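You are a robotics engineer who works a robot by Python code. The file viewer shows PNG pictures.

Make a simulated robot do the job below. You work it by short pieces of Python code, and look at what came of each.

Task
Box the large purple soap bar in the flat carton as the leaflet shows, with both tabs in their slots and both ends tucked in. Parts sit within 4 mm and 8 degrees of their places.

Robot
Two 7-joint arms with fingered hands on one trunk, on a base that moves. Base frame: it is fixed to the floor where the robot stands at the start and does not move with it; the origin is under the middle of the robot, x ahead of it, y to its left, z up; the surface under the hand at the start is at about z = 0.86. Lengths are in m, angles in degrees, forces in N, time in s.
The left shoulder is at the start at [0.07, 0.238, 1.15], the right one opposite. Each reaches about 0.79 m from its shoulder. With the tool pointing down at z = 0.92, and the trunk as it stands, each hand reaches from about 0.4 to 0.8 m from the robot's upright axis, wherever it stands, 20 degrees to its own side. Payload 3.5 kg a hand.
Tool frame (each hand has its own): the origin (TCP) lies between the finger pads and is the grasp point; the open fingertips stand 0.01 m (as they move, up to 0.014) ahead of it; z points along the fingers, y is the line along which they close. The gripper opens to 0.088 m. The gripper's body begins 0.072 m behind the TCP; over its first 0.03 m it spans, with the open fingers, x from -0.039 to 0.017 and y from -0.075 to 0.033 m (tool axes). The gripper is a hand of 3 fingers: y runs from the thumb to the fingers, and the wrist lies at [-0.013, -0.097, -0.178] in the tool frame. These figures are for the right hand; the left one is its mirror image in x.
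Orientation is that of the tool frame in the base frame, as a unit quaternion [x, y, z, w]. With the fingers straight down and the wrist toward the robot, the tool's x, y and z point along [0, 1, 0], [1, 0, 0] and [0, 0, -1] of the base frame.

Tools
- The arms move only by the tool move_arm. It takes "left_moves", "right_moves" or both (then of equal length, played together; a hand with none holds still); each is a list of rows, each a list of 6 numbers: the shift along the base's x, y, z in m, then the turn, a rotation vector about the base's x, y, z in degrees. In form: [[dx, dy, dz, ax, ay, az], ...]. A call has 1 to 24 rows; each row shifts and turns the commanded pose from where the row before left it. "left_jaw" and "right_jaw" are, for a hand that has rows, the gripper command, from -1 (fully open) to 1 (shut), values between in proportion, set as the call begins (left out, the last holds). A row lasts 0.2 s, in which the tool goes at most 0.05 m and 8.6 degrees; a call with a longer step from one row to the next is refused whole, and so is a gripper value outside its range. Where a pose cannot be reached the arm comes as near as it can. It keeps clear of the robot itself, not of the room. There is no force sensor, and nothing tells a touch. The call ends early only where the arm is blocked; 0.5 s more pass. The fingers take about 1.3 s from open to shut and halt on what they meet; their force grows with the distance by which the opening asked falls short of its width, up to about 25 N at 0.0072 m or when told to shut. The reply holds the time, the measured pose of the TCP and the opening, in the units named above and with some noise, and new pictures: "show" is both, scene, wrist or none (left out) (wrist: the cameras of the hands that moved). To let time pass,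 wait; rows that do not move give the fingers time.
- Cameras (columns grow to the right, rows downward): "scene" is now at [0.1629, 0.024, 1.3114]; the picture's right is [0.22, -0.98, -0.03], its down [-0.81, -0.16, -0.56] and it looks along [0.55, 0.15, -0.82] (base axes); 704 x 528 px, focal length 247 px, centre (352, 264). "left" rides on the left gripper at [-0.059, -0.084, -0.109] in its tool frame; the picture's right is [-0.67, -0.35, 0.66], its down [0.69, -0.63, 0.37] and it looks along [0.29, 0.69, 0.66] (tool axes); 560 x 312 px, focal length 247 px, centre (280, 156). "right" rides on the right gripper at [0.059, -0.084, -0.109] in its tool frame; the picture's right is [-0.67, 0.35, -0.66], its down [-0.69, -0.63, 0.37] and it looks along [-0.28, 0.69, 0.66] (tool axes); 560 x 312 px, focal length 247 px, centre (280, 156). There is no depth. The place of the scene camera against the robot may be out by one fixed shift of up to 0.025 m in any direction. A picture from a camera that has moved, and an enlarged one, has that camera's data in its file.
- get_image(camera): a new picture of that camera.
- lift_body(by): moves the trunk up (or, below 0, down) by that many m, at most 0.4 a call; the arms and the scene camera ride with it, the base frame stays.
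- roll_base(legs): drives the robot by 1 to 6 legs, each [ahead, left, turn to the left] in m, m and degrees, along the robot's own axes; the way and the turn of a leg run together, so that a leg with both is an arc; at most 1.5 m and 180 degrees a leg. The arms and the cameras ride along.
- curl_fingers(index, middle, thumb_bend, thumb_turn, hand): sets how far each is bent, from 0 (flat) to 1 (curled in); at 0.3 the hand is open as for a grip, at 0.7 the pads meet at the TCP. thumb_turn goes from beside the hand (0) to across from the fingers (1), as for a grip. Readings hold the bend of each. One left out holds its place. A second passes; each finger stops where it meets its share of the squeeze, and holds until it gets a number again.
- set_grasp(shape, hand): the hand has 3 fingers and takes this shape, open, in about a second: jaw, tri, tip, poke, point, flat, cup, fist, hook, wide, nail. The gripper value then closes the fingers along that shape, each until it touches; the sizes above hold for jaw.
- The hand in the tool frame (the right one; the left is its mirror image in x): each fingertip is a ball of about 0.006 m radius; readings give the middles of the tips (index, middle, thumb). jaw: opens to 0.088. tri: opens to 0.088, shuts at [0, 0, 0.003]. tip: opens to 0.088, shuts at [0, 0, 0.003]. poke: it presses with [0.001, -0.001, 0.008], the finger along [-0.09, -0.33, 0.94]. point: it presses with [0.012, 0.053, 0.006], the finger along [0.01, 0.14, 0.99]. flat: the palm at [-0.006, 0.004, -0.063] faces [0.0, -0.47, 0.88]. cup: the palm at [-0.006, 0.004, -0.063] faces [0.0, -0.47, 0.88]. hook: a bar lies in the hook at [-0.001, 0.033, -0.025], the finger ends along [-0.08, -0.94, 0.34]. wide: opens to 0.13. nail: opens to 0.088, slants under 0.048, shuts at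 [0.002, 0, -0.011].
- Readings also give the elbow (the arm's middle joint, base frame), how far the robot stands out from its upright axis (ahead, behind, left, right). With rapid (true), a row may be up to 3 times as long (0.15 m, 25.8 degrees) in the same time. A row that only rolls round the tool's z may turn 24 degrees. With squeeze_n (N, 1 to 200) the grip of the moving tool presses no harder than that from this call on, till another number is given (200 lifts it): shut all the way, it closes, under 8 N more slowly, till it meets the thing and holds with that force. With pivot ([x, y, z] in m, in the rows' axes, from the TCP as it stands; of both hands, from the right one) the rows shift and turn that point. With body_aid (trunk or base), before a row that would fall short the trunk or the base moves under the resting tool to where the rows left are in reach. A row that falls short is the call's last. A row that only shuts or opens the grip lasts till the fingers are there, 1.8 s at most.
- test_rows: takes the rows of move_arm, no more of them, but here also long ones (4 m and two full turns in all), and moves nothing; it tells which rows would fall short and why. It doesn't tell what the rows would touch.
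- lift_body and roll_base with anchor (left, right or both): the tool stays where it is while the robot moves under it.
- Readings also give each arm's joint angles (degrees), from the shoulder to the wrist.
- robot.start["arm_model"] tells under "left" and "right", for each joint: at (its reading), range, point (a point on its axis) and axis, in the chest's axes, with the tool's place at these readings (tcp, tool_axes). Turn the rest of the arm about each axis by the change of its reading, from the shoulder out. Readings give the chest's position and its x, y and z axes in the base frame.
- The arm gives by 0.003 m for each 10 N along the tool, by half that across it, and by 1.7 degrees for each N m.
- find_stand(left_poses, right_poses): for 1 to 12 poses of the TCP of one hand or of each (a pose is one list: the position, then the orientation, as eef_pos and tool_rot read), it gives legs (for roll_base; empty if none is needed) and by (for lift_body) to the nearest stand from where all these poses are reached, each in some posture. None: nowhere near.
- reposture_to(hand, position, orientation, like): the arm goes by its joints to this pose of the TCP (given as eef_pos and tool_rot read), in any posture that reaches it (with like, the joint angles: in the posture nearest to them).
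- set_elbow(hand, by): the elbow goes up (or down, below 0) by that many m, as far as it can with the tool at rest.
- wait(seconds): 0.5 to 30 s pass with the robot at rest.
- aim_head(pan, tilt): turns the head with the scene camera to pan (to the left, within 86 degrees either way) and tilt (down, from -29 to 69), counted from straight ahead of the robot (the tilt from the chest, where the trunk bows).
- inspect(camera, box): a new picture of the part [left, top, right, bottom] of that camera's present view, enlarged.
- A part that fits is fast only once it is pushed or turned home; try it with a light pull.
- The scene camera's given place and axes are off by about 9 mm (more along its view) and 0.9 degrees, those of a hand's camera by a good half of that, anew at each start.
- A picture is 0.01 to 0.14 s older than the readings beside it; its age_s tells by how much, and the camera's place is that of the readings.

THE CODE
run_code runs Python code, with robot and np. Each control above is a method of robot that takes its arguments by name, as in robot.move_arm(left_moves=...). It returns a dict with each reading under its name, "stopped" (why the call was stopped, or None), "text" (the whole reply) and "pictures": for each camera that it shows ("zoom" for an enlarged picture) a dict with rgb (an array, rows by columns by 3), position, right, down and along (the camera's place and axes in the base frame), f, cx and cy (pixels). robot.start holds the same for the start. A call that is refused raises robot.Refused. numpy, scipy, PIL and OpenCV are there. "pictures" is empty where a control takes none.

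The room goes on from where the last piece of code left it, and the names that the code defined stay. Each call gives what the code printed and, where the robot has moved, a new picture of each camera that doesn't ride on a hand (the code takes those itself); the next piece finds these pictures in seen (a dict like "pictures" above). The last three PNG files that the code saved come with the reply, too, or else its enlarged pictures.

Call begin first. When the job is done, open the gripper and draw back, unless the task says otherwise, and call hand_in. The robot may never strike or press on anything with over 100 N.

Request:
begin()

```text
The code runs in /workdir/runs/start0.
t: 0.0
left_eef_pos: [0.4832, 0.3125, 1.1043]
left_tool_rot: [0.707, 0.707, 0.0, 0.0]
left_width: 0.0877
left_shape: jaw
left_bend: [0.3, 0.3, 0.3, 0.97]
left_fingertips: [[-0.005, 0.0487, 0.0017], [0.0098, 0.05, 0.0033], [0.0003, -0.0498, 0.001]]
left_joint angles: [58.5, 84.1, -21.1, 118.0, 109.7, -105.4, 79.6]
left_elbow: [0.1958, 0.5123, 1.1726]
right_eef_pos: [0.5258, -0.0777, 1.1387]
right_tool_rot: [0.707, 0.707, -0.001, -0.001]
right_width: 0.0876
right_shape: jaw
right_bend: [0.3, 0.3, 0.3, 0.97]
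right_fingertips: [[0.0053, 0.049, 0.0029], [-0.0092, 0.0501, 0.0029], [-0.0001, -0.0497, 0.0004]]
right_joint angles: [118.0, 56.5, -80.9, 103.9, -127.9, 95.8, -133.7]
right_elbow: [0.3121, -0.3551, 1.3027]
trunk travel left (down, up): [-0.225, 0.23]
robot x, y, heading: [0.0012, -0.0001, -0.0]
stands out: [0.59, 0.25, 0.583, 0.418]
chest position: [0.0159, -0.0001, 1.1475]
chest axes: [[0.9897, -0.0001, -0.1429], [0.0, 1.0, -0.0009], [0.1429, 0.0009, 0.9897]]
head pan, tilt: [12.6, 47.6]
at 0 s; pictures: scene
```

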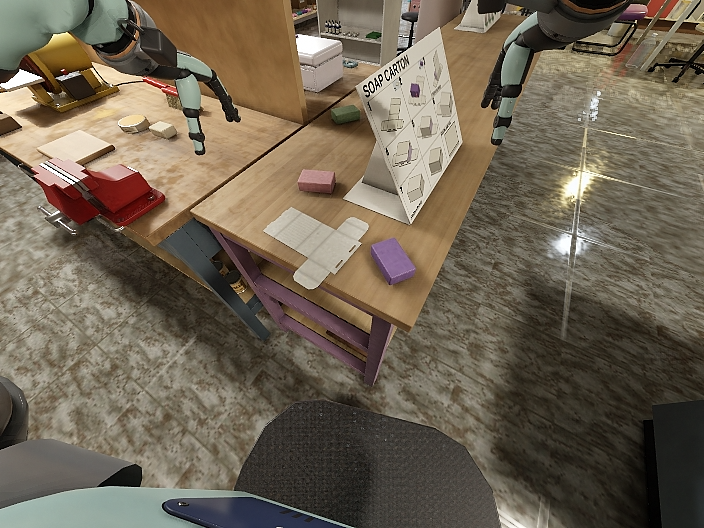

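```python
print(robot.start.keys())
print(robot.start['pictures']['scene'].keys())
for k,v in robot.start['pictures']['scene'].items():
    if k!='rgb': print(k,v)
r=robot.inspect(camera='scene',box=[340,20,490,230])
r=robot.inspect(camera='scene',box=[250,180,430,310])
print(robot.start['arm_model'])
```

```text
dict_keys(['stopped', 'text', 't', 'left_eef_pos', 'left_tool_rot', 'left_width', 'left_shape', 'left_bend', 'left_fingertips', 'left_joint angles', 'left_elbow', 'right_eef_pos', 'right_tool_rot', 'right_width', 'right_shape', 'right_bend', 'right_fingertips', 'right_joint angles', 'right_elbow', 'trunk travel left (down, up)', 'robot x, y, heading', 'stands out', 'chest position', 'chest axes', 'head pan, tilt', 'pictures', 'arm_model'])
dict_keys(['position', 'right', 'down', 'along', 'f', 'cx', 'cy', 'age_s', 'rgb'])
position [0.1629 0.024  1.3114]
right [ 0.2165 -0.9758 -0.0304]
down [-0.8091 -0.1619 -0.565 ]
along [ 0.5464  0.1469 -0.8246]
f 247.1
cx 352.0
cy 264.0
age_s 0.032
{'left': {'at': [58.47, 84.14, -21.08, 118.0, 109.7, -105.37, 79.63], 'range': [[-66.0, 170.0], [-23.0, 147.0], [-147.0, 147.0], [2.0, 144.0], [-164.0, 164.0], [-164.0, 164.0], [-172.0, 172.0]], 'point': [[0.0362, 0.172, 0.001], [0.0531, 0.2366, 0.0102], [0.0833, 0.3215, 0.0172], [0.1757, 0.5103, 0.0497], [0.2424, 0.4638, 0.1007], [0.3439, 0.3234, 0.1888], [0.383, 0.3234, 0.1501]], 'axis': [[0.0011, -0.9551, -0.2964], [0.5205, -0.2525, 0.8157], [-0.3334, -0.9396, -0.0782], [0.5462, -0.1249, -0.8283], [-0.522, 0.7226, -0.4532], [-0.9546, -0.1564, -0.2536], [-0.7107, -0.0009, 0.7035]], 'slides': [False, False, False, False, False, False, False], 'tcp': [0.4654, 0.3109, 0.0268], 'tool_axes': [[-0.0008, 1.0, 0.0006], [0.9896, 0.0007, 0.1442], [0.1442, 0.0007, -0.9895]]}, 'right': {'at':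 [118.01, 56.53, -80.89, 103.91, -127.87, 95.77, -133.71], 'range': [[-66.0, 170.0], [-23.0, 147.0], [-147.0, 147.0], [2.0, 144.0], [-164.0, 164.0], [-164.0, 164.0], [-172.0, 172.0]], 'point': [[0.0363, -0.174, 0.0007], [0.0538, -0.2328, 0.0286], [0.1153, -0.2778, 0.0771], [0.2727, -0.3582, 0.1956], [0.3225, -0.2791, 0.2171], [0.3808, -0.094, 0.2281], [0.4199, -0.0939, 0.1894]], 'axis': [[-0.0008, -0.9556, 0.2947], [0.4723, -0.2601, -0.8422], [0.6812, -0.4986, 0.5361], [-0.5549, 0.126, 0.8223], [0.2999, 0.9523, 0.0565], [-0.0855, 0.5994, -0.7959], [0.7105, 0.0015, -0.7037]], 'slides': [False, False, False, False, False, False, False], 'tcp': [0.5023, -0.081, 0.0661], 'tool_axes': [[-0.0008, 1.0, 0.0013], [0.9896, 0.0006, 0.144], [0.144, 0.0014, -0.9896]]}}
at 0 s; pictures: 002_zoom.png, 003_zoom.png
```

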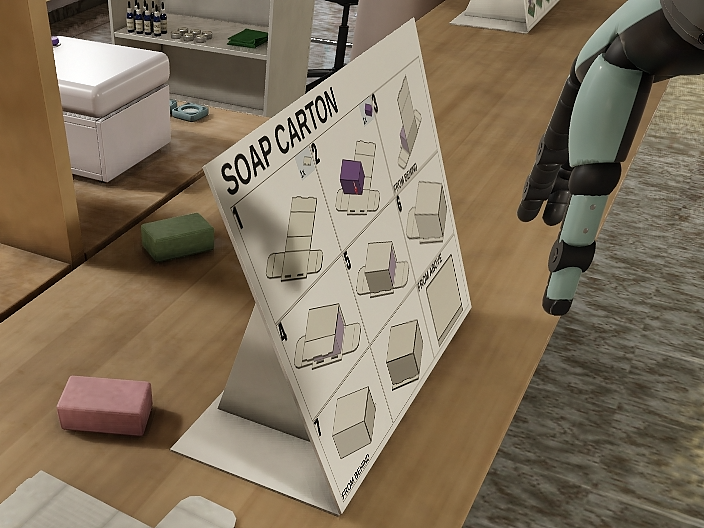

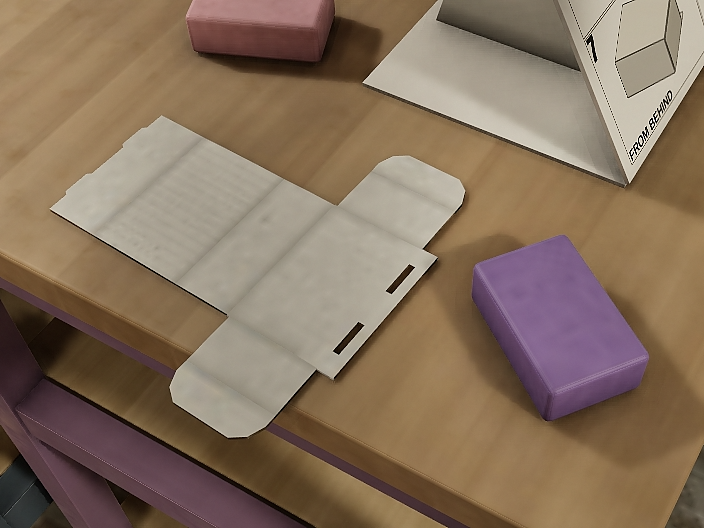

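```python
from PIL import Image
import cv2
def save(p,name):
    a=p['rgb'] if isinstance(p,dict) else p
    Image.fromarray(np.asarray(a).astype(np.uint8)).save(name)
L=robot.get_image(camera='left')['pictures']['left']
R=robot.get_image(camera='right')['pictures']['right']
save(np.vstack([L['rgb'],R['rgb']]),'lr.png')
z=robot.inspect(camera='scene',box=[350,50,470,140])['pictures']['zoom']
save(z,'z1.png')
z=robot.inspect(camera='scene',box=[360,130,480,220])['pictures']['zoom']
save(z,'z2.png')
print({k:v for k,v in z.items() if k!='rgb'})
```

```text
{'position': array([0.1629, 0.024 , 1.3114]), 'right': array([ 0.2165, -0.9758, -0.0304]), 'down': array([-0.8091, -0.1619, -0.565 ]), 'along': array([ 0.5464,  0.1469, -0.8246]), 'f': 1449.9, 'cx': -46.9, 'cy': 786.1, 'age_s': 0.032}
at 0 s; pictures: lr.png, z1.png, z2.png
```

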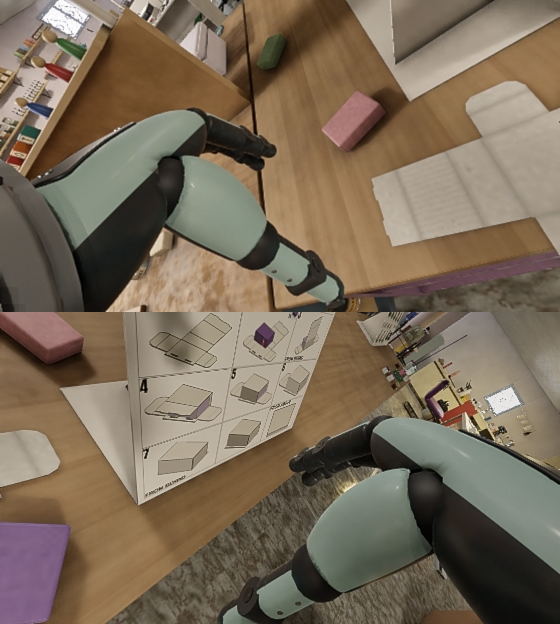

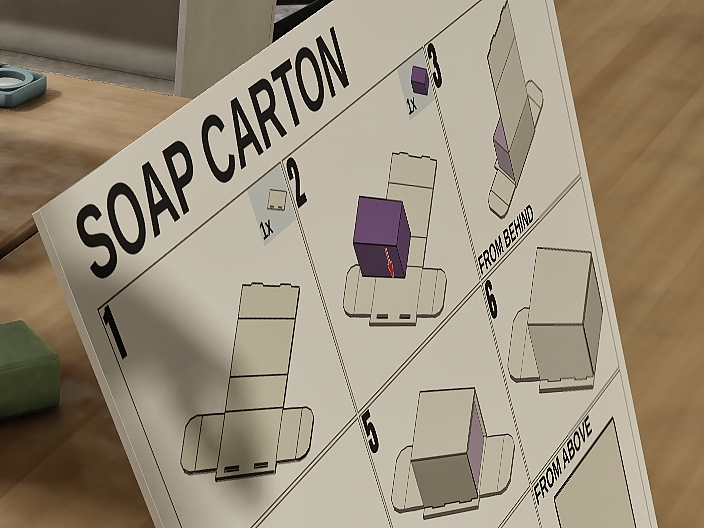

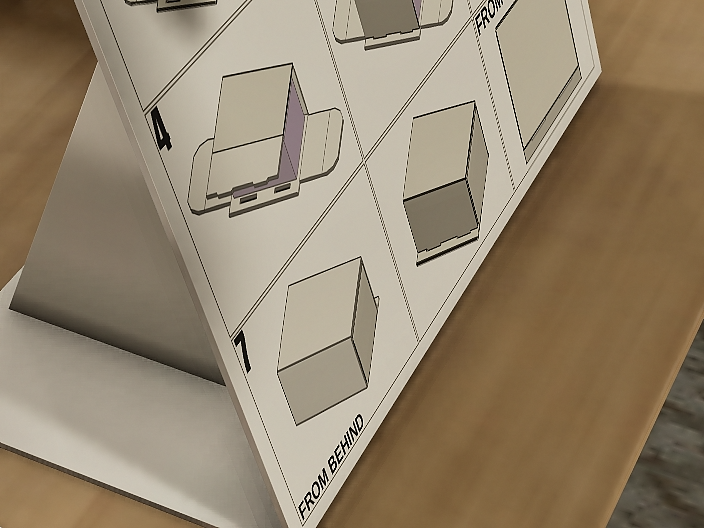

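```python
from scipy.spatial.transform import Rotation as Rot
np.set_printoptions(precision=4,suppress=True,linewidth=150)
def ray(p,u,v):
    d=np.array(p['along'])+np.array(p['right'])*(u-p['cx'])/p['f']+np.array(p['down'])*(v-p['cy'])/p['f']
    return np.array(p['position']),d/np.linalg.norm(d)
def onz(p,u,v,z):
    o,d=ray(p,u,v); return o+d*(z-o[2])/d[2]
def proj(p,X):
    d=np.array(X)-np.array(p['position']); w=d@np.array(p['along'])
    return np.array([p['cx']+p['f']*(d@np.array(p['right']))/w,p['cy']+p['f']*(d@np.array(p['down']))/w])
def tri(obs):
    A=np.zeros((3,3));b=np.zeros(3)
    for p,u,v in obs:
        o,d=ray(p,u,v);M=np.eye(3)-np.outer(d,d);A+=M;b+=M@o
    X=np.linalg.solve(A,b)
    return X,[proj(p,X)-np.array([u,v]) for p,u,v in obs]
S0=robot.start['pictures']['scene']
zc=robot.inspect(camera='scene',box=[250,180,430,310])['pictures']['zoom']
pts=dict(tabfarL=(162,116),tabnearL=(51,210),ledgefar=(437,258),ledgenear=(333,379),junc_far=(337,206),junc_near=(228,315),earfar=(410,156),earnear=(235,438),
 s1=(474,266),s2=(565,236),s3=(649,357),s4=(550,393),lf1=(363,83),lf2=(627,186))
for k,(u,v) in pts.items(): print(k,onz(zc,u,v,0.86))
for k,(u,v) in dict(cL=(191,210),cR=(412,329),farR=(492,140),farL=(330,105)).items(): print(k,onz(S0,u,v,0.86))
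print({k:v for k,v in L.items() if k!='rgb'})
print({k:v for k,v in R.items() if k!='rgb'})
print(tri([(zc,162,116),(L,372,180)]))
print(tri([(zc,51,210),(L,392,245)]))
print(tri([(zc,363,83),(L,410,100),(R,60,388-312)]))
print(tri([(zc,627,186),(R,138,503-312)]))
```

```text
tabfarL [0.6092 0.302  0.86  ]
tabnearL [0.5148 0.3415 0.86  ]
ledgefar [0.5235 0.0946 0.86  ]
ledgenear [0.4283 0.1342 0.86  ]
junc_far [0.5525 0.1642 0.86  ]
junc_near [0.4585 0.2052 0.86  ]
earfar [0.6037 0.1284 0.86  ]
earnear [0.3821 0.1761 0.86  ]
s1 [0.5217 0.0719 0.86  ]
s2 [0.5552 0.0219 0.86  ]
s3 [ 0.4769 -0.0342  0.86  ]
s4 [0.443  0.0162 0.86  ]
lf1 [0.6664 0.1752 0.86  ]
lf2 [ 0.6035 -0.0112  0.86  ]
cL [0.5486 0.566  0.86  ]
cR [ 0.3406 -0.0371  0.86  ]
farR [ 1.0321 -0.2385  0.86  ]
farL [1.1948 0.3568 0.86  ]
{'position': array([0.4003, 0.2532, 1.2127]), 'right': array([-0.348 , -0.6711, -0.6546]), 'down': array([-0.631 ,  0.6841, -0.3659]), 'along': array([ 0.6934,  0.2857, -0.6615]), 'f': 246.8, 'cx': 280.0, 'cy': 156.0, 'age_s': 0.051}
{'position': array([ 0.4417, -0.0201,  1.2481]), 'right': array([ 0.3504, -0.6685,  0.656 ]), 'down': array([-0.6299, -0.6865, -0.3632]), 'along': array([ 0.6932, -0.286 , -0.6616]), 'f': 246.8, 'cx': 280.0, 'cy': 156.0, 'age_s': 0.036}
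(array([0.5765, 0.2859, 0.889 ]), [array([-4.7594,  3.9816]), array([-0.1807, -2.8363])])
(array([0.4915, 0.3206, 0.8898]), [array([-0.0578,  0.0837]), array([ 0.0004, -0.0687])])
(array([0.6445, 0.167 , 0.8695]), [array([ 3.4026, 12.1732]), array([ 1.167 , -2.0963]), array([-1.061 , -6.7467])])
(array([ 0.5754, -0.0143,  0.8878]), [array([9.0001, 2.4507]), array([-2.8794, -3.02  ])])
at 0 s; pictures: 008_zoom.png
```

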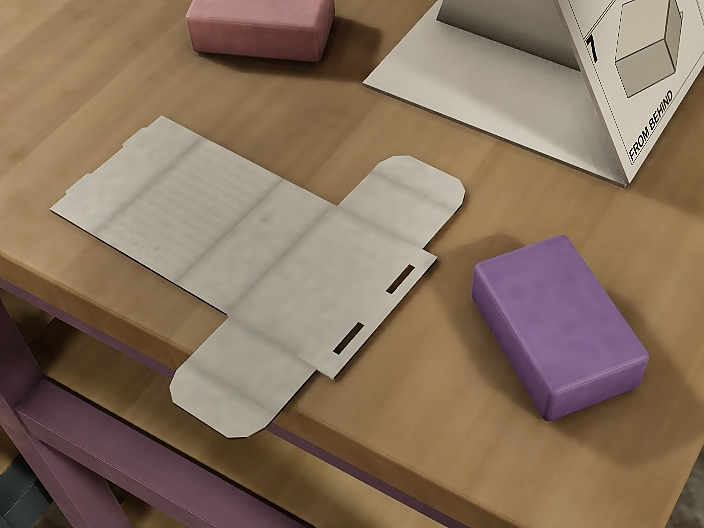

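```python
import time,datetime
ims=[]
for pan,tilt in [(-45,45),(60,45),(0,20)]:
    r=robot.aim_head(pan=pan,tilt=tilt); save(r['pictures']['scene'],f'h{pan}.png')
    print({k:v for k,v in r['pictures']['scene'].items() if k!='rgb'})
r=robot.aim_head(pan=15,tilt=45)
print(r['text'])
```

```text
{'position': array([ 0.138 , -0.0752,  1.3198]), 'right': array([-0.6995, -0.7074,  0.1016]), 'down': array([-0.5966,  0.4998, -0.6279]), 'along': array([ 0.3934, -0.4998, -0.7717]), 'f': 247.1, 'cx': 352.0, 'cy': 264.0, 'age_s': 0.027}
{'position': array([0.1159, 0.0946, 1.3228]), 'right': array([ 0.8567, -0.5009, -0.1232]), 'down': array([-0.4518, -0.6133, -0.6479]), 'along': array([ 0.2489,  0.6107, -0.7517]), 'f': 247.1, 'cx': 352.0, 'cy': 264.0, 'age_s': 0.037}
{'position': array([0.1972, 0.0012, 1.3642]), 'right': array([ 0.0002, -1.    ,  0.0009]), 'down': array([-0.4736, -0.0009, -0.8807]), 'along': array([ 0.8807, -0.0002, -0.4736]), 'f': 247.1, 'cx': 352.0, 'cy': 264.0, 'age_s': 0.028}
t: 6.9
left_eef_pos: [0.4837, 0.3122, 1.1045]
left_tool_rot: [0.707, 0.707, -0.001, -0.001]
left_width: 0.0877
left_shape: jaw
left_bend: [0.3, 0.3, 0.3, 0.97]
left_fingertips: [[-0.005, 0.0487, 0.0017], [0.0098, 0.05, 0.0033], [0.0003, -0.0498, 0.001]]
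left_joint angles: [58.7, 84.0, -21.2, 117.8, 109.8, -105.5, 79.7]
left_elbow: [0.1976, 0.5133, 1.1702]
right_eef_pos: [0.5258, -0.0782, 1.1388]
right_tool_rot: [0.707, 0.707, -0.002, -0.001]
right_width: 0.0876
right_shape: jaw
right_bend: [0.3, 0.3, 0.3, 0.97]
right_fingertips: [[0.0053, 0.049, 0.0029], [-0.0092, 0.0501, 0.0029], [-0.0001, -0.0497, 0.0004]]
right_joint angles: [118.0, 56.6, -80.9, 103.9, -127.8, 95.8, -133.8]
right_elbow: [0.3154, -0.3597, 1.304]
trunk travel left (down, up): [-0.225, 0.23]
robot x, y, heading: [0.0012, -0.0001, -0.0]
stands out: [0.59, 0.25, 0.582, 0.418]
chest position: [0.0159, -0.0001, 1.1475]
chest axes: [[0.9897, -0.0001, -0.1429], [0.0, 1.0, -0.0009], [0.1429, 0.0009, 0.9897]]
head pan, tilt: [15.1, 45.0]
at 7 s; pictures: scene, h-45.png, h60.png, h0.png
```

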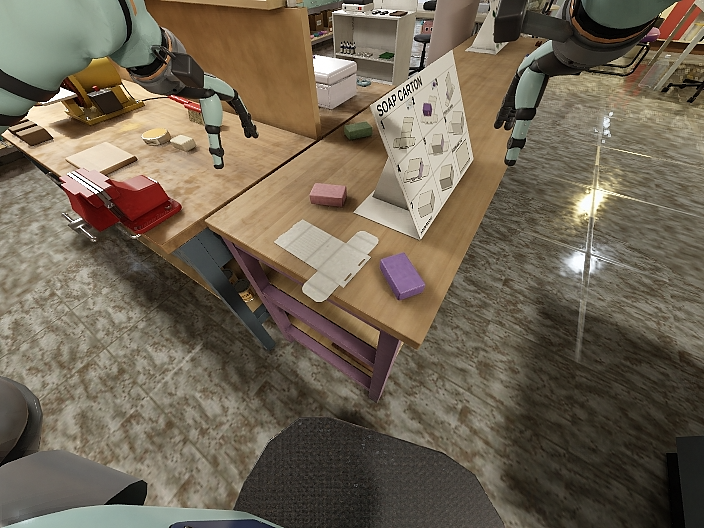

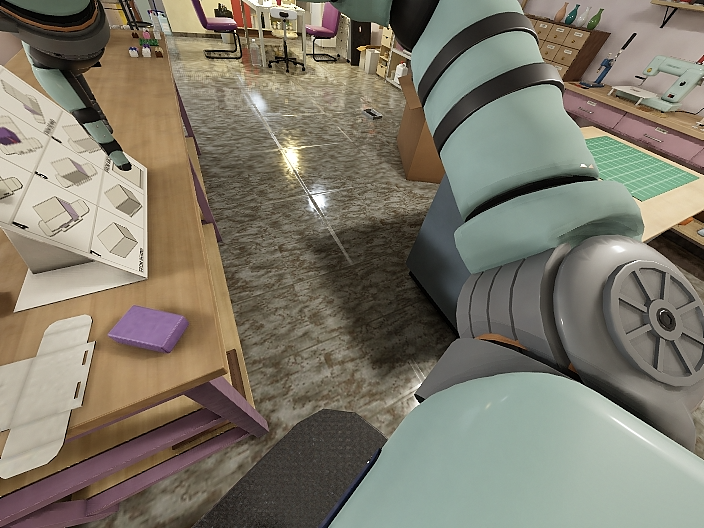

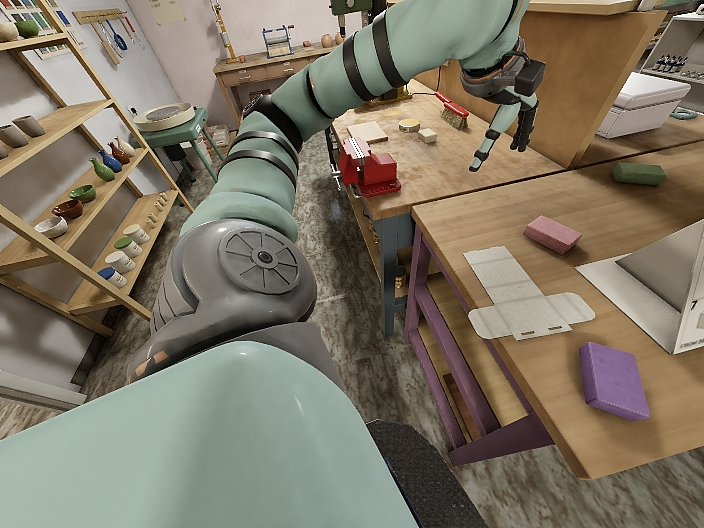

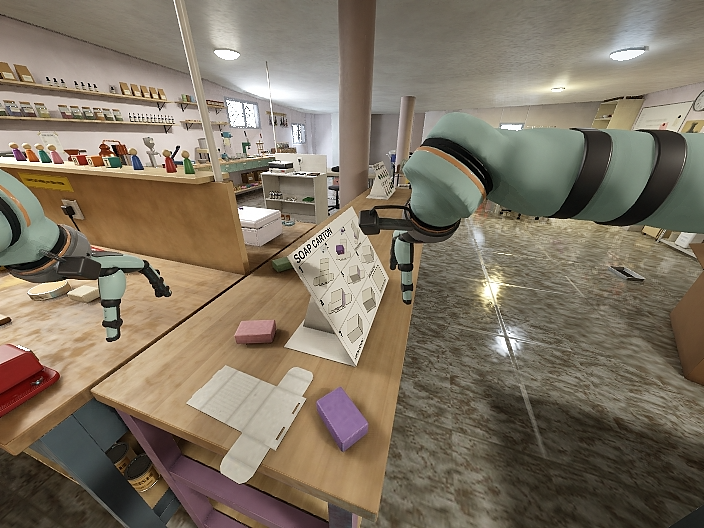

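```python
ST={'r':r}
CAM={'left':dict(p=np.array([-0.059,-0.084,-0.109]),r=np.array([-0.67,-0.35,0.66]),d=np.array([0.69,-0.63,0.37]),a=np.array([0.29,0.69,0.66])),
     'right':dict(p=np.array([0.059,-0.084,-0.109]),r=np.array([-0.67,0.35,-0.66]),d=np.array([-0.69,-0.63,0.37]),a=np.array([-0.28,0.69,0.66]))}
def upd(r):
    ST['r']=r; return r
def pose(h):
    r=ST['r']; return np.array(r[h+'_eef_pos']),Rot.from_quat(r[h+'_tool_rot'])
CMD={h:pose(h) for h in ('left','right')}
def Rzy(z,y):
    z=np.array(z,float);z/=np.linalg.norm(z);y=np.array(y,float);y-=z*(y@z);y/=np.linalg.norm(y)
    return Rot.from_matrix(np.column_stack([np.cross(y,z),y,z]))
def Rz(a): return Rot.from_euler('z',a,degrees=True)
RD=Rzy([0,0,-1],[1,0,0])
def rows_to(p0,R0,p1,R1,step=0.03,astep=7,n=None):
    dp=np.array(p1)-p0; rv=np.degrees((R1*R0.inv()).as_rotvec())
    if n is None: n=max(1,int(np.ceil(np.linalg.norm(dp)/step-1e-9)),int(np.ceil(np.linalg.norm(rv)/astep-1e-9)))
    return [list(map(float,np.r_[dp/n,rv/n]))]*n
def brief(r=None):
    r=r or ST['r']
    for h in ('left','right'):
        p,Rr=np.array(r[h+'_eef_pos']),Rot.from_quat(r[h+'_tool_rot']).as_matrix()
        print(h,p,'z',Rr[:,2].round(2),'y',Rr[:,1].round(2),'w',r[h+'_width'],'q',r[h+'_joint angles'])
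    print('t',r['t'],'stopped',r['stopped'])
def test(h,p1,R1):
    p0,R0=pose(h)
    rows=rows_to(p0,R0,p1,R1,step=0.05,astep=12)
    if len(rows)>24: rows=rows_to(p0,R0,p1,R1,n=24)
    return robot.test_rows(**{h+'_moves':rows})
Rt=Rz(65)*RD
Rt=Rot.from_rotvec(np.radians(20)*np.array([1,-0.3,0])/np.hypot(1,.3))*Rt
print(Rt.as_matrix(), Rt.apply(CAM['right']['a']),Rt.apply(CAM['right']['p']))
t=test('right',[0.66,-0.25,1.05],Rt);print(t['text'])
```

```text
[[-0.9088  0.4055  0.0983]
 [ 0.4143  0.8491  0.3276]
 [ 0.0494  0.3384 -0.9397]] [ 0.5991  0.6861 -0.4005] [-0.0984 -0.0826  0.0769]
right hand would fall short: row 4, 5, 6 (row 4: joint 7 at its end (1 is at the shoulder); short by 0.042 m and 12.0 degrees; another posture of the arm reaches the last pose; with body_aid the robot looks for a place from which the rows are in reach)
right fingertips at the last pose, as now bent (base frame): [[0.675, -0.207, 1.067], [0.688, -0.212, 1.065], [0.639, -0.294, 1.034]]
at 7 s; pictures: scene
```

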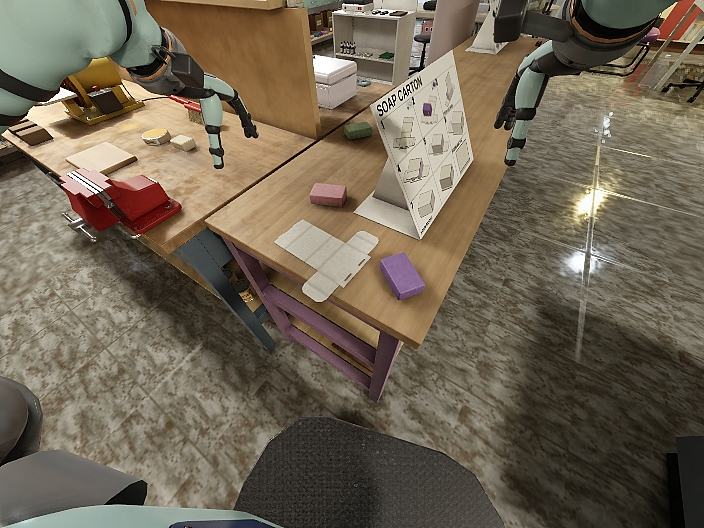

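```python
from scipy.optimize import least_squares
AM=robot.start['arm_model']
def fk(h,q,chest=None):
    m=AM[h];Rm=np.eye(3);t=np.zeros(3);pts=[]
    for i in range(7):
        a=np.array(m['axis'][i]);a=a/np.linalg.norm(a);p=np.array(m['point'][i])
        pts.append(Rm@p+t)
        Ri=Rot.from_rotvec(a*np.radians(q[i]-m['at'][i])).as_matrix()
        t=t+Rm@(p-Ri@p);Rm=Rm@Ri
    P=Rm@np.array(m['tcp'])+t;A=Rm@np.array(m['tool_axes']).T
    r=ST['r']
    cp,cA=chest or (np.array(r['chest position']),np.array(r['chest axes']).T)
    return cp+cA@P,Rot.from_matrix(cA@A),[cp+cA@p for p in pts]
for h in ('left','right'):
    P,A,pts=fk(h,ST['r'][h+'_joint angles']);print(P,pose(h)[0],np.degrees((A*pose(h)[1].inv()).magnitude()));print(np.array(pts))
def ik(h,P,Rr,q0,w=0.002,chest=None):
    rg=np.array(AM[h]['range']);q0=np.clip(np.array(q0,float),rg[:,0]+1,rg[:,1]-1)
    def f(q):
        p,a,_=fk(h,q,chest);return np.r_[(p-P)*100,(a*Rr.inv()).as_rotvec()*20,w*(q-q0)]
    s=least_squares(f,q0,bounds=(rg[:,0],rg[:,1]),x_scale=30,max_nfev=60)
    p,a,pts=fk(h,s.x,chest)
    return s.x,np.linalg.norm(p-P),np.degrees((a*Rr.inv()).magnitude()),pts[3]
rng=np.random.default_rng(0)
def iks(h,P,Rr,n=12):
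    rg=np.array(AM[h]['range']);out=[]
    for i in range(n):
        q0=rg.mean(1)+(rg[:,1]-rg[:,0])*rng.uniform(-.35,.35,7)
        q,e,ea,el=ik(h,np.array(P),Rr,q0)
        if e<0.002 and ea<1: out.append((min((q-rg[:,0]).min(),(rg[:,1]-q).min()),q.round(0),el.round(2)))
    return sorted(out,key=lambda x:-x[0])
for o in iks('right',[0.66,-0.25,1.05],Rt): print(o)
print()
for o in iks('right',[0.5,-0.1,0.95],RD): print(o)
```

```text
[0.481  0.3105 1.1077] [0.4837 0.3122 1.1045] 0.24431020827550268
[[0.0519 0.1719 1.1432]
 [0.07   0.2365 1.1499]
 [0.1011 0.3213 1.1523]
 [0.1977 0.5099 1.1711]
 [0.271  0.4635 1.2122]
 [0.384  0.3234 1.2855]
 [0.4171 0.3233 1.2416]]
[ 0.5224 -0.0817  1.1412] [ 0.5258 -0.0782  1.1388] 0.24456067986954375
[[ 0.0519 -0.1741  1.1432]
 [ 0.0732 -0.2329  1.1683]
 [ 0.141  -0.2779  1.2076]
 [ 0.3136 -0.3585  1.3024]
 [ 0.366  -0.2794  1.3165]
 [ 0.4256 -0.0944  1.319 ]
 [ 0.4587 -0.0944  1.2751]]
(np.float64(43.22965879918461), array([ 92.,  58., -83.,  45., -46.,  77.,  87.]), array([ 0.33, -0.4 ,  1.19]))
(np.float64(43.226460983783305), array([ 93.,  58., -84.,  45., -45.,  76.,  86.]), array([ 0.33, -0.4 ,  1.19]))
(np.float64(42.54003013195324), array([ 76.,  49., -32.,  45., -97.,  93.,  93.]), array([ 0.33, -0.39,  1.12]))
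(np.float64(42.32784408944982), array([  74.,   45.,  -19.,   44., -112.,   99.,   91.]), array([ 0.34, -0.38,  1.11]))
(np.float64(42.21846150753312), array([  73.,   41.,   -8.,   44.,  121., -105.,  -25.]), array([ 0.34, -0.36,  1.1 ]))
(np.float64(6.592063291467497), array([ 103.,   57., -112.,   45., -157.,  -74.,  -62.]), array([ 0.33, -0.38,  1.22]))
(np.float64(5.703788447534578), array([ 103.,   57., -111.,   45., -158.,  -74.,  -61.]), array([ 0.33, -0.38,  1.22]))
(np.float64(3.342365716971358), array([ 113.,   50., -144.,   45., -125.,  -78.,  -72.]), array([ 0.34, -0.35,  1.25]))
(np.float64(2.1373125491663814e-11), array([ 113.,   25.,  147.,   44.,  -41., -111.,  -68.]), array([ 0.37, -0.26,  1.23]))
(np.float64(4.945377440890297e-12), array([ 113.,   49., -147.,   44.,   13.,   79.,   62.]), array([ 0.34, -0.35,  1.25]))
(np.float64(8.526512829121202e-14), array([ 101.,   57., -105.,   45., -164.,  -74.,  -59.]), array([ 0.33, -0.39,  1.22]))
(np.float64(2.842170943040401e-14), array([ 101.,   57., -105.,   45., -164.,  -74.,  -59.]), array([ 0.33, -0.39,  1.22]))

(np.float64(24.20697907108476), array([  51.,   26.,  -29.,  116.,   75., -140.,  103.]), array([ 0.29, -0.32,  0.96]))
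(np.float64(19.227154160131477), array([ 129.,   46., -128.,  117.,   73.,  -54.,  128.]), array([ 0.32, -0.3 ,  1.33]))
(np.float64(15.518427126092973), array([  43.,    6.,  -15.,  116.,   61., -148.,   87.]), array([ 0.26, -0.23,  0.91]))
(np.float64(9.214830512587032), array([  41.,  -14.,   -2.,  116.,   34., -141.,   59.]), array([ 0.22, -0.14,  0.91]))
(np.float64(2.2024551071808673e-09), array([ 41., -23.,   5., 116., 102., 133., 126.]), array([ 0.21, -0.1 ,  0.92]))
(np.float64(2.1316282072803006e-13), array([  41.,  -23.,    5.,  116.,   21., -133.,   44.]), array([ 0.21, -0.1 ,  0.92]))
(np.float64(2.842170943040401e-14), array([  55.,   32.,  -35.,  117.,  159.,  134., -172.]), array([ 0.3 , -0.34,  0.99]))
(np.float64(3.552713678800501e-15), array([  41.,  -23.,    5.,  116.,   21., -133.,   44.]), array([ 0.21, -0.1 ,  0.92]))
at 7 s; pictures: none, as the robot has not moved
```

```python
def go(left=None,right=None,step=0.03,astep=7,n=None,show=None,frommeas=False,**kw):
    T={h:t for h,t in (('left',left),('right',right)) if t is not None}
    st={h:(pose(h) if frommeas else CMD[h]) for h in T}
    T={h:(np.array(t[0],float),t[1] if t[1] is not None else st[h][1]) for h,t in T.items()}
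    if n is None: n=max(len(rows_to(*st[h],*T[h],step=step,astep=astep)) for h in T)
    rows={h:rows_to(*st[h],*T[h],n=n) for h in T}
    for i in range(0,n,24):
        a={h+'_moves':rows[h][i:i+24] for h in T}
        if show and i+24>=n: a['show']=show
        r=upd(robot.move_arm(**a,**kw))
        if r['stopped']:
            print('STOPPED',r['stopped']);
            for h in T: CMD[h]=pose(h)
            return r
    for h in T:
        CMD[h]=T[h]
        e=pose(h)[0]-T[h][0];ea=np.degrees((pose(h)[1]*T[h][1].inv()).magnitude())
        if np.linalg.norm(e)>0.002 or ea>1.5: print(h,'err mm',(e*1000).round(1),'deg',round(ea,1))
    return r
def repost(h,P,Rr,like=None):
    a=dict(hand=h,position=list(map(float,P)),orientation=list(map(float,Rr.as_quat())))
    if like is not None: a['like']=list(map(float,like))
    r=upd(robot.reposture_to(**a));CMD[h]=(np.array(P,float),Rr)
    return r
go(right=([0.48,-0.33,1.14],None));brief()
for o in iks('right',[0.5,-0.36,1.14],Rt,6): print(o)
r=repost('right',[0.5,-0.36,1.14],Rt,[70,55,-40,90,-80,90,90]);print(r['text'])
```

```text
right err mm [-2.4 -0.8 -0.3] deg 0.2
left [0.4833 0.3121 1.1044] z [-0.  0. -1.] y [ 1.  0. -0.] w 0.0877 q [58.5, 84.1, -21.2, 117.9, 109.7, -105.4, 79.6]
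right [ 0.4776 -0.3308  1.1397] z [-0. -0. -1.] y [ 1.  0. -0.] w 0.0877 q [107.8, 100.5, -78.2, 116.6, -113.8, 83.2, -160.5]
t 9.2 stopped None
(np.float64(63.64213043527256), array([ 52.,  81., -13.,  80., -81.,  99., 102.]), array([ 0.2 , -0.51,  1.15]))
(np.float64(50.67867715339435), array([ 87.,  96., -72.,  82., -48.,  82.,  92.]), array([ 0.17, -0.51,  1.24]))
(np.float64(35.35957786476814), array([  52.,   59.,   14.,   80., -123.,  129.,   96.]), array([ 0.25, -0.47,  1.08]))
(np.float64(16.755230803543725), array([-44., 130.,  42.,  72., -22.,  81.,  76.]), array([ 0.17, -0.47,  1.29]))
(np.float64(12.136019466430298), array([135.,  32., 135.,  81.,  31., 139.,  -1.]), array([ 0.31, -0.27,  1.35]))
(np.float64(1.3139816733581995), array([ -54.,  128.,   57.,   72., -163.,  -82.,  -53.]), array([ 0.17, -0.48,  1.28]))
t: 13.9
left_eef_pos: [0.483, 0.3117, 1.1047]
left_tool_rot: [0.707, 0.707, 0.0, -0.001]
left_width: 0.0877
left_shape: jaw
left_bend: [0.3, 0.3, 0.3, 0.97]
left_fingertips: [[-0.005, 0.0487, 0.0017], [0.0098, 0.05, 0.0033], [0.0003, -0.0498, 0.001]]
left_joint angles: [58.0, 83.8, -20.9, 118.0, 109.4, -105.4, 79.6]
left_elbow: [0.1938, 0.5071, 1.1713]
right_eef_pos: [0.4997, -0.3605, 1.1402]
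right_tool_rot: [0.214, 0.961, 0.172, 0.011]
right_width: 0.0873
right_shape: jaw
right_bend: [0.3, 0.3, 0.3, 0.97]
right_fingertips: [[0.0053, 0.049, 0.0029], [-0.0092, 0.0501, 0.0029], [-0.0001, -0.0497, 0.0004]]
right_joint angles: [55.1, 87.3, -24.0, 81.5, -70.8, 92.4, 101.0]
right_elbow: [0.1804, -0.5173, 1.1775]
trunk travel left (down, up): [-0.225, 0.23]
robot x, y, heading: [0.0012, -0.0001, -0.0]
stands out: [0.547, 0.25, 0.581, 0.583]
chest position: [0.0146, -0.0001, 1.1496]
chest axes: [[0.9901, 0.0, -0.1405], [0.0, 1.0, 0.0003], [0.1405, -0.0003, 0.9901]]
head pan, tilt: [15.1, 45.0]
at 14 s; pictures: scene
```

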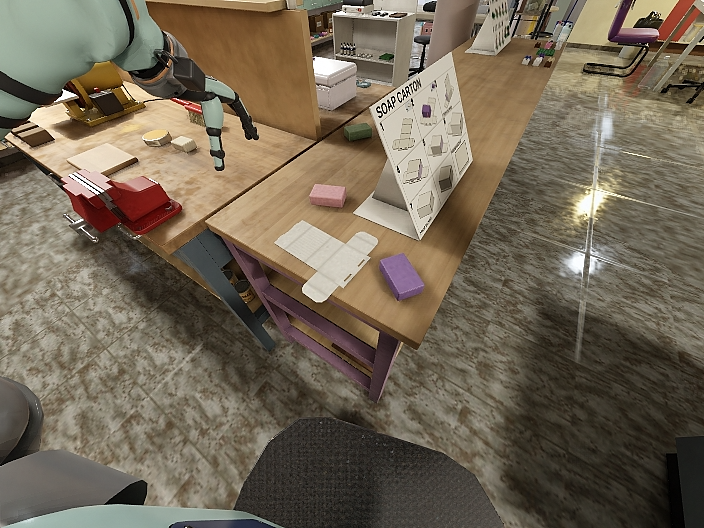

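```python
r=go(right=([0.68,-0.24,1.02],Rt),show='wrist');brief()
save(r['pictures']['right'],'r.png')
```

```text
right err mm [2.  2.  1.3] deg 0.1
left [0.4838 0.3111 1.105 ] z [ 0.  0. -1.] y [1. 0. 0.] w 0.0877 q [57.9, 84.0, -20.8, 118.2, 109.5, -105.3, 79.7]
right [ 0.682  -0.238   1.0213] z [ 0.1   0.33 -0.94] y [0.4  0.85 0.34] w 0.0873 q [81.1, 45.2, -43.9, 32.9, -85.9, 88.6, 86.0]
t 16.3 stopped None
at 16 s; pictures: scene, r.png
```

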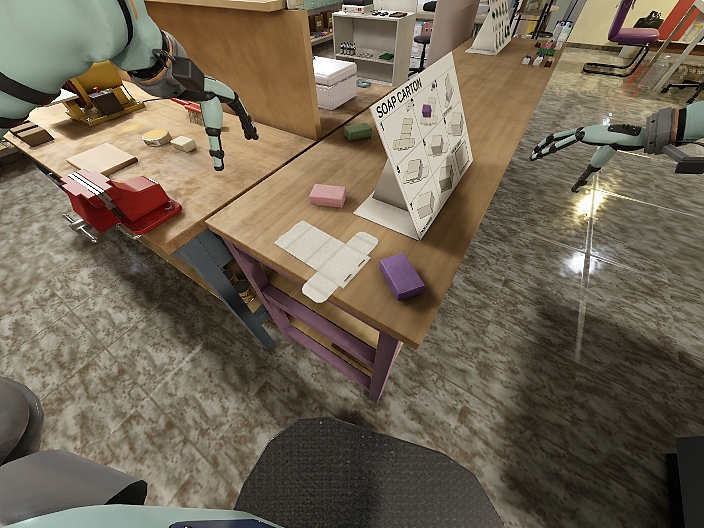

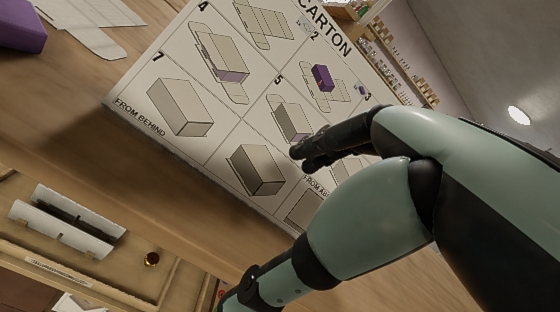

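```python
Rt2=Rz(-20)*Rt
r=go(right=([0.71,-0.27,1.02],Rt2),show='wrist');brief()
save(r['pictures']['right'],'r.png')
def hires(cam,box=None,scale=4):
    # mosaic of enlarged pictures; returns a picture dict
    W,H=(704,528) if cam=='scene' else (560,312)
    base=robot.get_image(camera=cam)['pictures'][cam]
    box=box or [0,0,W,H]
    x0,y0,x1,y1=box
    out=np.zeros((int((y1-y0)*scale),int((x1-x0)*scale),3),np.uint8)
    P=dict(base);P['f']=base['f']*scale;P['cx']=(base['cx']-x0)*scale;P['cy']=(base['cy']-y0)*scale
    tw,th=W//scale,H//scale
    for ty in range(y0,y1,th):
        for tx in range(x0,x1,tw):
            a=min(tx,W-tw);b=min(ty,H-th)
            z=robot.inspect(camera=cam,box=[a,b,a+tw,b+th])['pictures']['zoom']
            s=P['f']/z['f']
            M=np.array([[s,0,P['cx']-s*z['cx']+0.5*(s-1)],[0,s,P['cy']-s*z['cy']+0.5*(s-1)]])
            w=cv2.warpAffine(np.asarray(z['rgb']),M,(out.shape[1],out.shape[0]),flags=cv2.INTER_LINEAR,borderMode=cv2.BORDER_REPLICATE)
            m=cv2.warpAffine(np.ones(z['rgb'].shape[:2],np.uint8),M,(out.shape[1],out.shape[0]),flags=cv2.INTER_NEAREST)
            out[m>0]=w[m>0]
    P['rgb']=out;return P
t0=time.time();Hh=hires('right',[0,0,420,312]);print(time.time()-t0);save(Hh,'hi.png')
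```

```text
left [0.4834 0.3129 1.1048] z [-0.  0. -1.] y [ 1.  0. -0.] w 0.0877 q [57.9, 84.0, -20.8, 118.1, 109.5, -105.3, 79.7]
right [ 0.7111 -0.2707  1.0201] z [ 0.21  0.28 -0.94] y [0.67 0.66 0.34] w 0.0873 q [75.5, 50.5, -41.0, 45.3, -89.2, 67.7, 113.8]
t 17.3 stopped None
12.48672080039978
at 17 s; pictures: scene, r.png, hi.png
```

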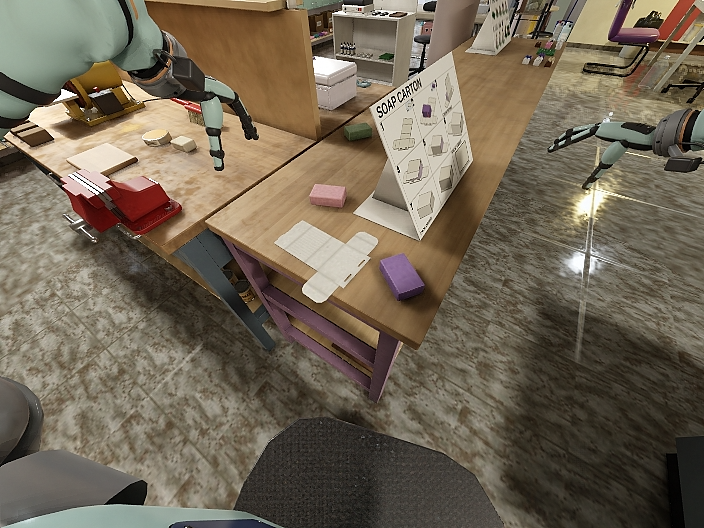

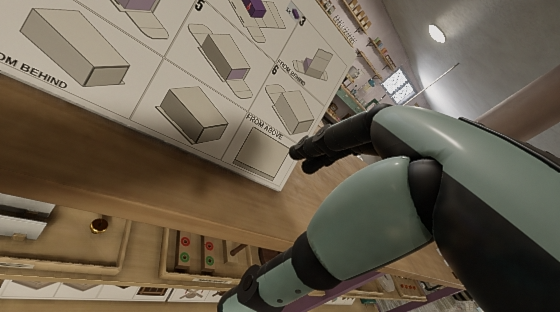

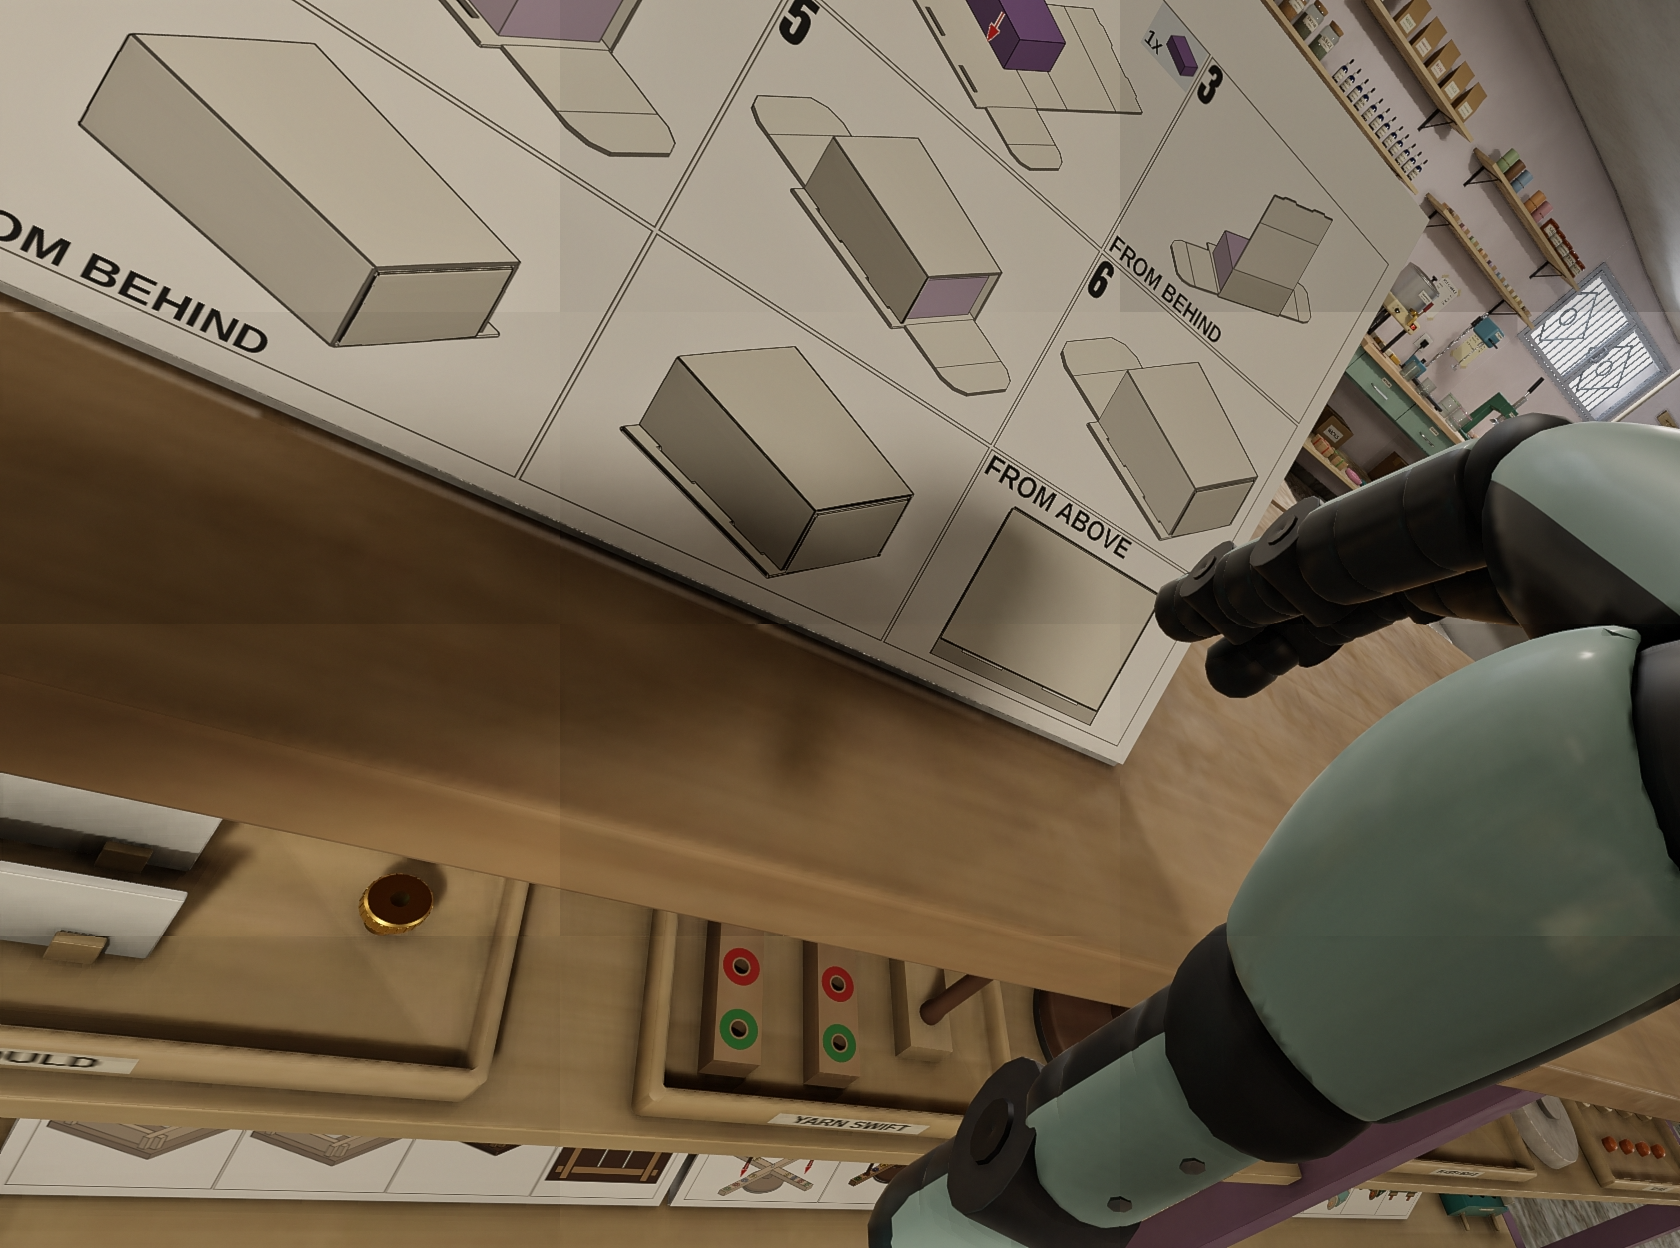

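```python
r=go(right=([0.69,-0.27,1.11],Rz(-12)*Rt),show='wrist');brief()
Hh=hires('right',[0,0,420,234]);save(Hh,'hi.png')
```

```text
left [0.4835 0.3128 1.1047] z [-0.  0. -1.] y [ 1.  0. -0.] w 0.0877 q [57.9, 83.9, -20.9, 118.1, 109.5, -105.3, 79.7]
right [ 0.6907 -0.2707  1.1084] z [ 0.16  0.3  -0.94] y [0.57 0.75 0.34] w 0.0873 q [85.9, 53.3, -44.2, 40.7, -88.3, 83.5, 105.0]
t 18.7 stopped None
at 19 s; pictures: scene, hi.png
```

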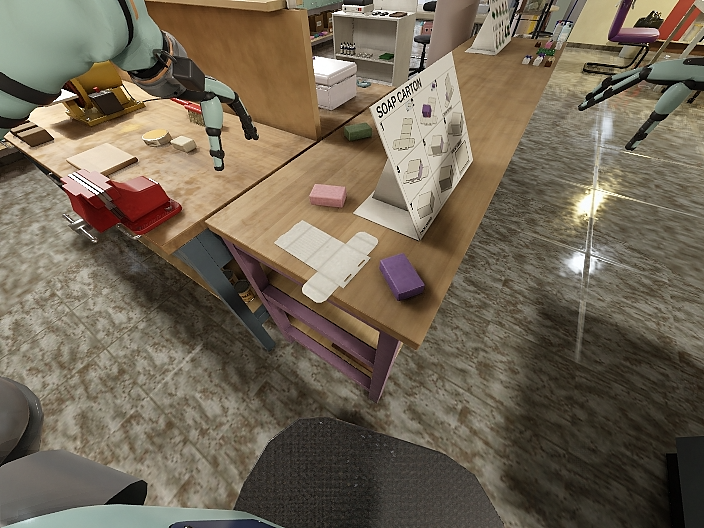

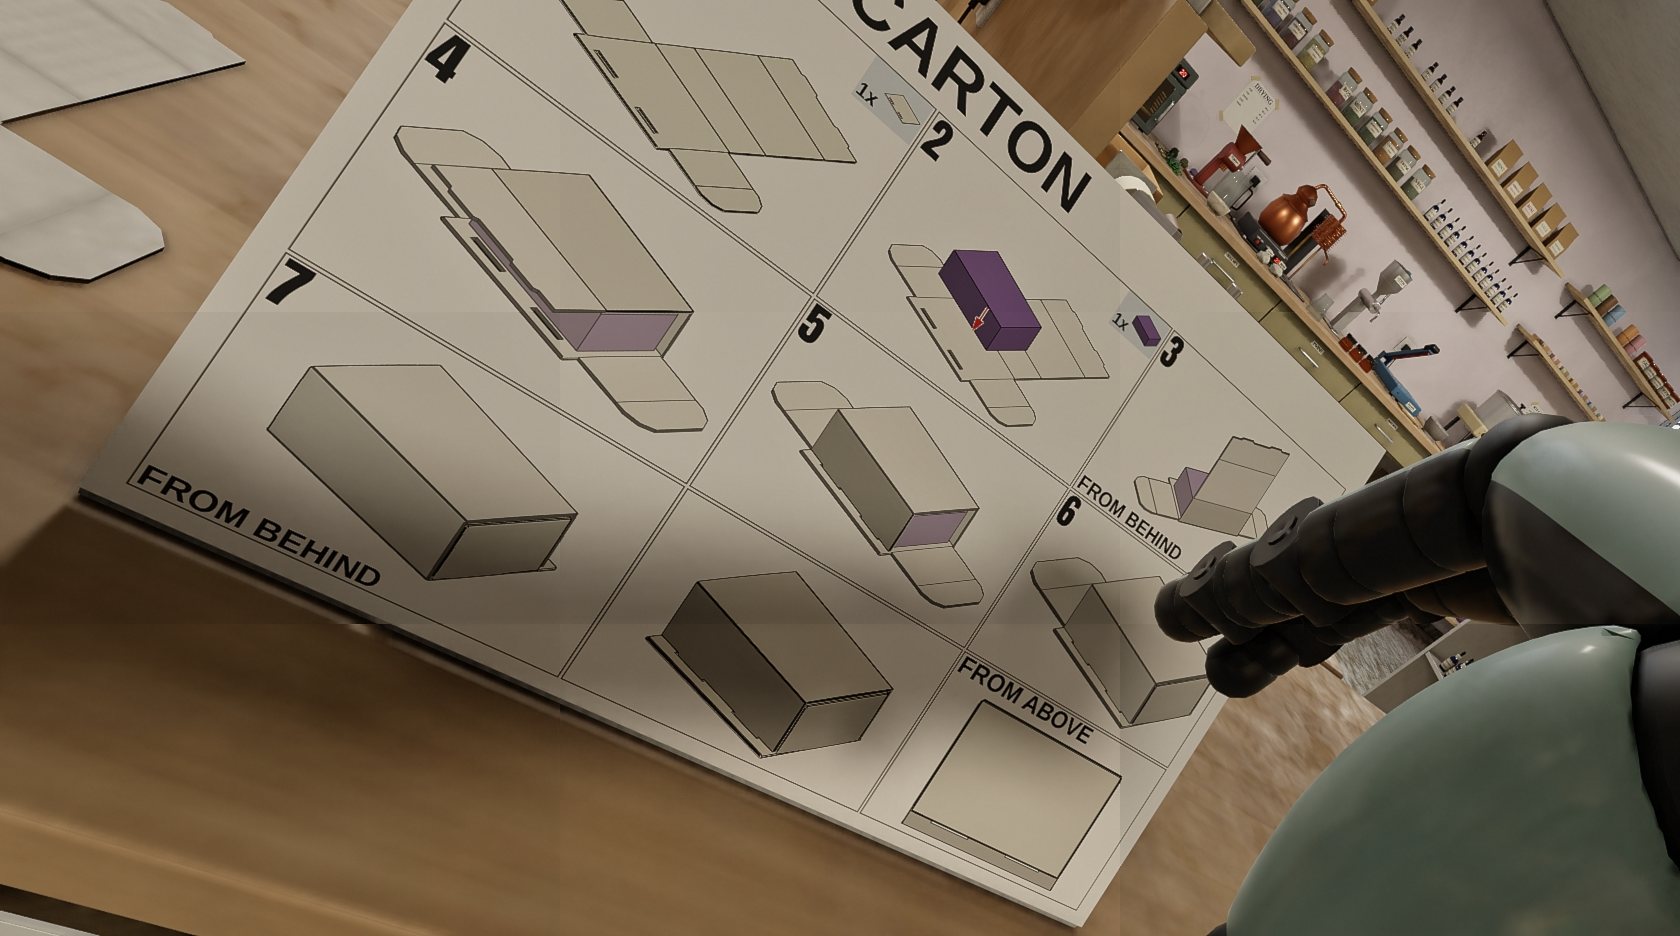

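```python
src=np.float32([[128,483],[862,809],[1071,487],[446,22],[814,295],[686,486],[966,651],[563,679],[935,108]])
w,h=600,480
dst=np.float32([[0,3*h],[2*w,3*h],[2*w,h],[0,h],[w,h],[w,2*h],[2*w,2*h],[w,3*h],[w,0]])+20
Hm,_=cv2.findHomography(src,dst)
save(cv2.warpPerspective(Hh['rgb'],Hm,(3*w+40,3*h+40),flags=cv2.INTER_CUBIC),'leaf.png')
```

```text
at 19 s; pictures: leaf.png
```

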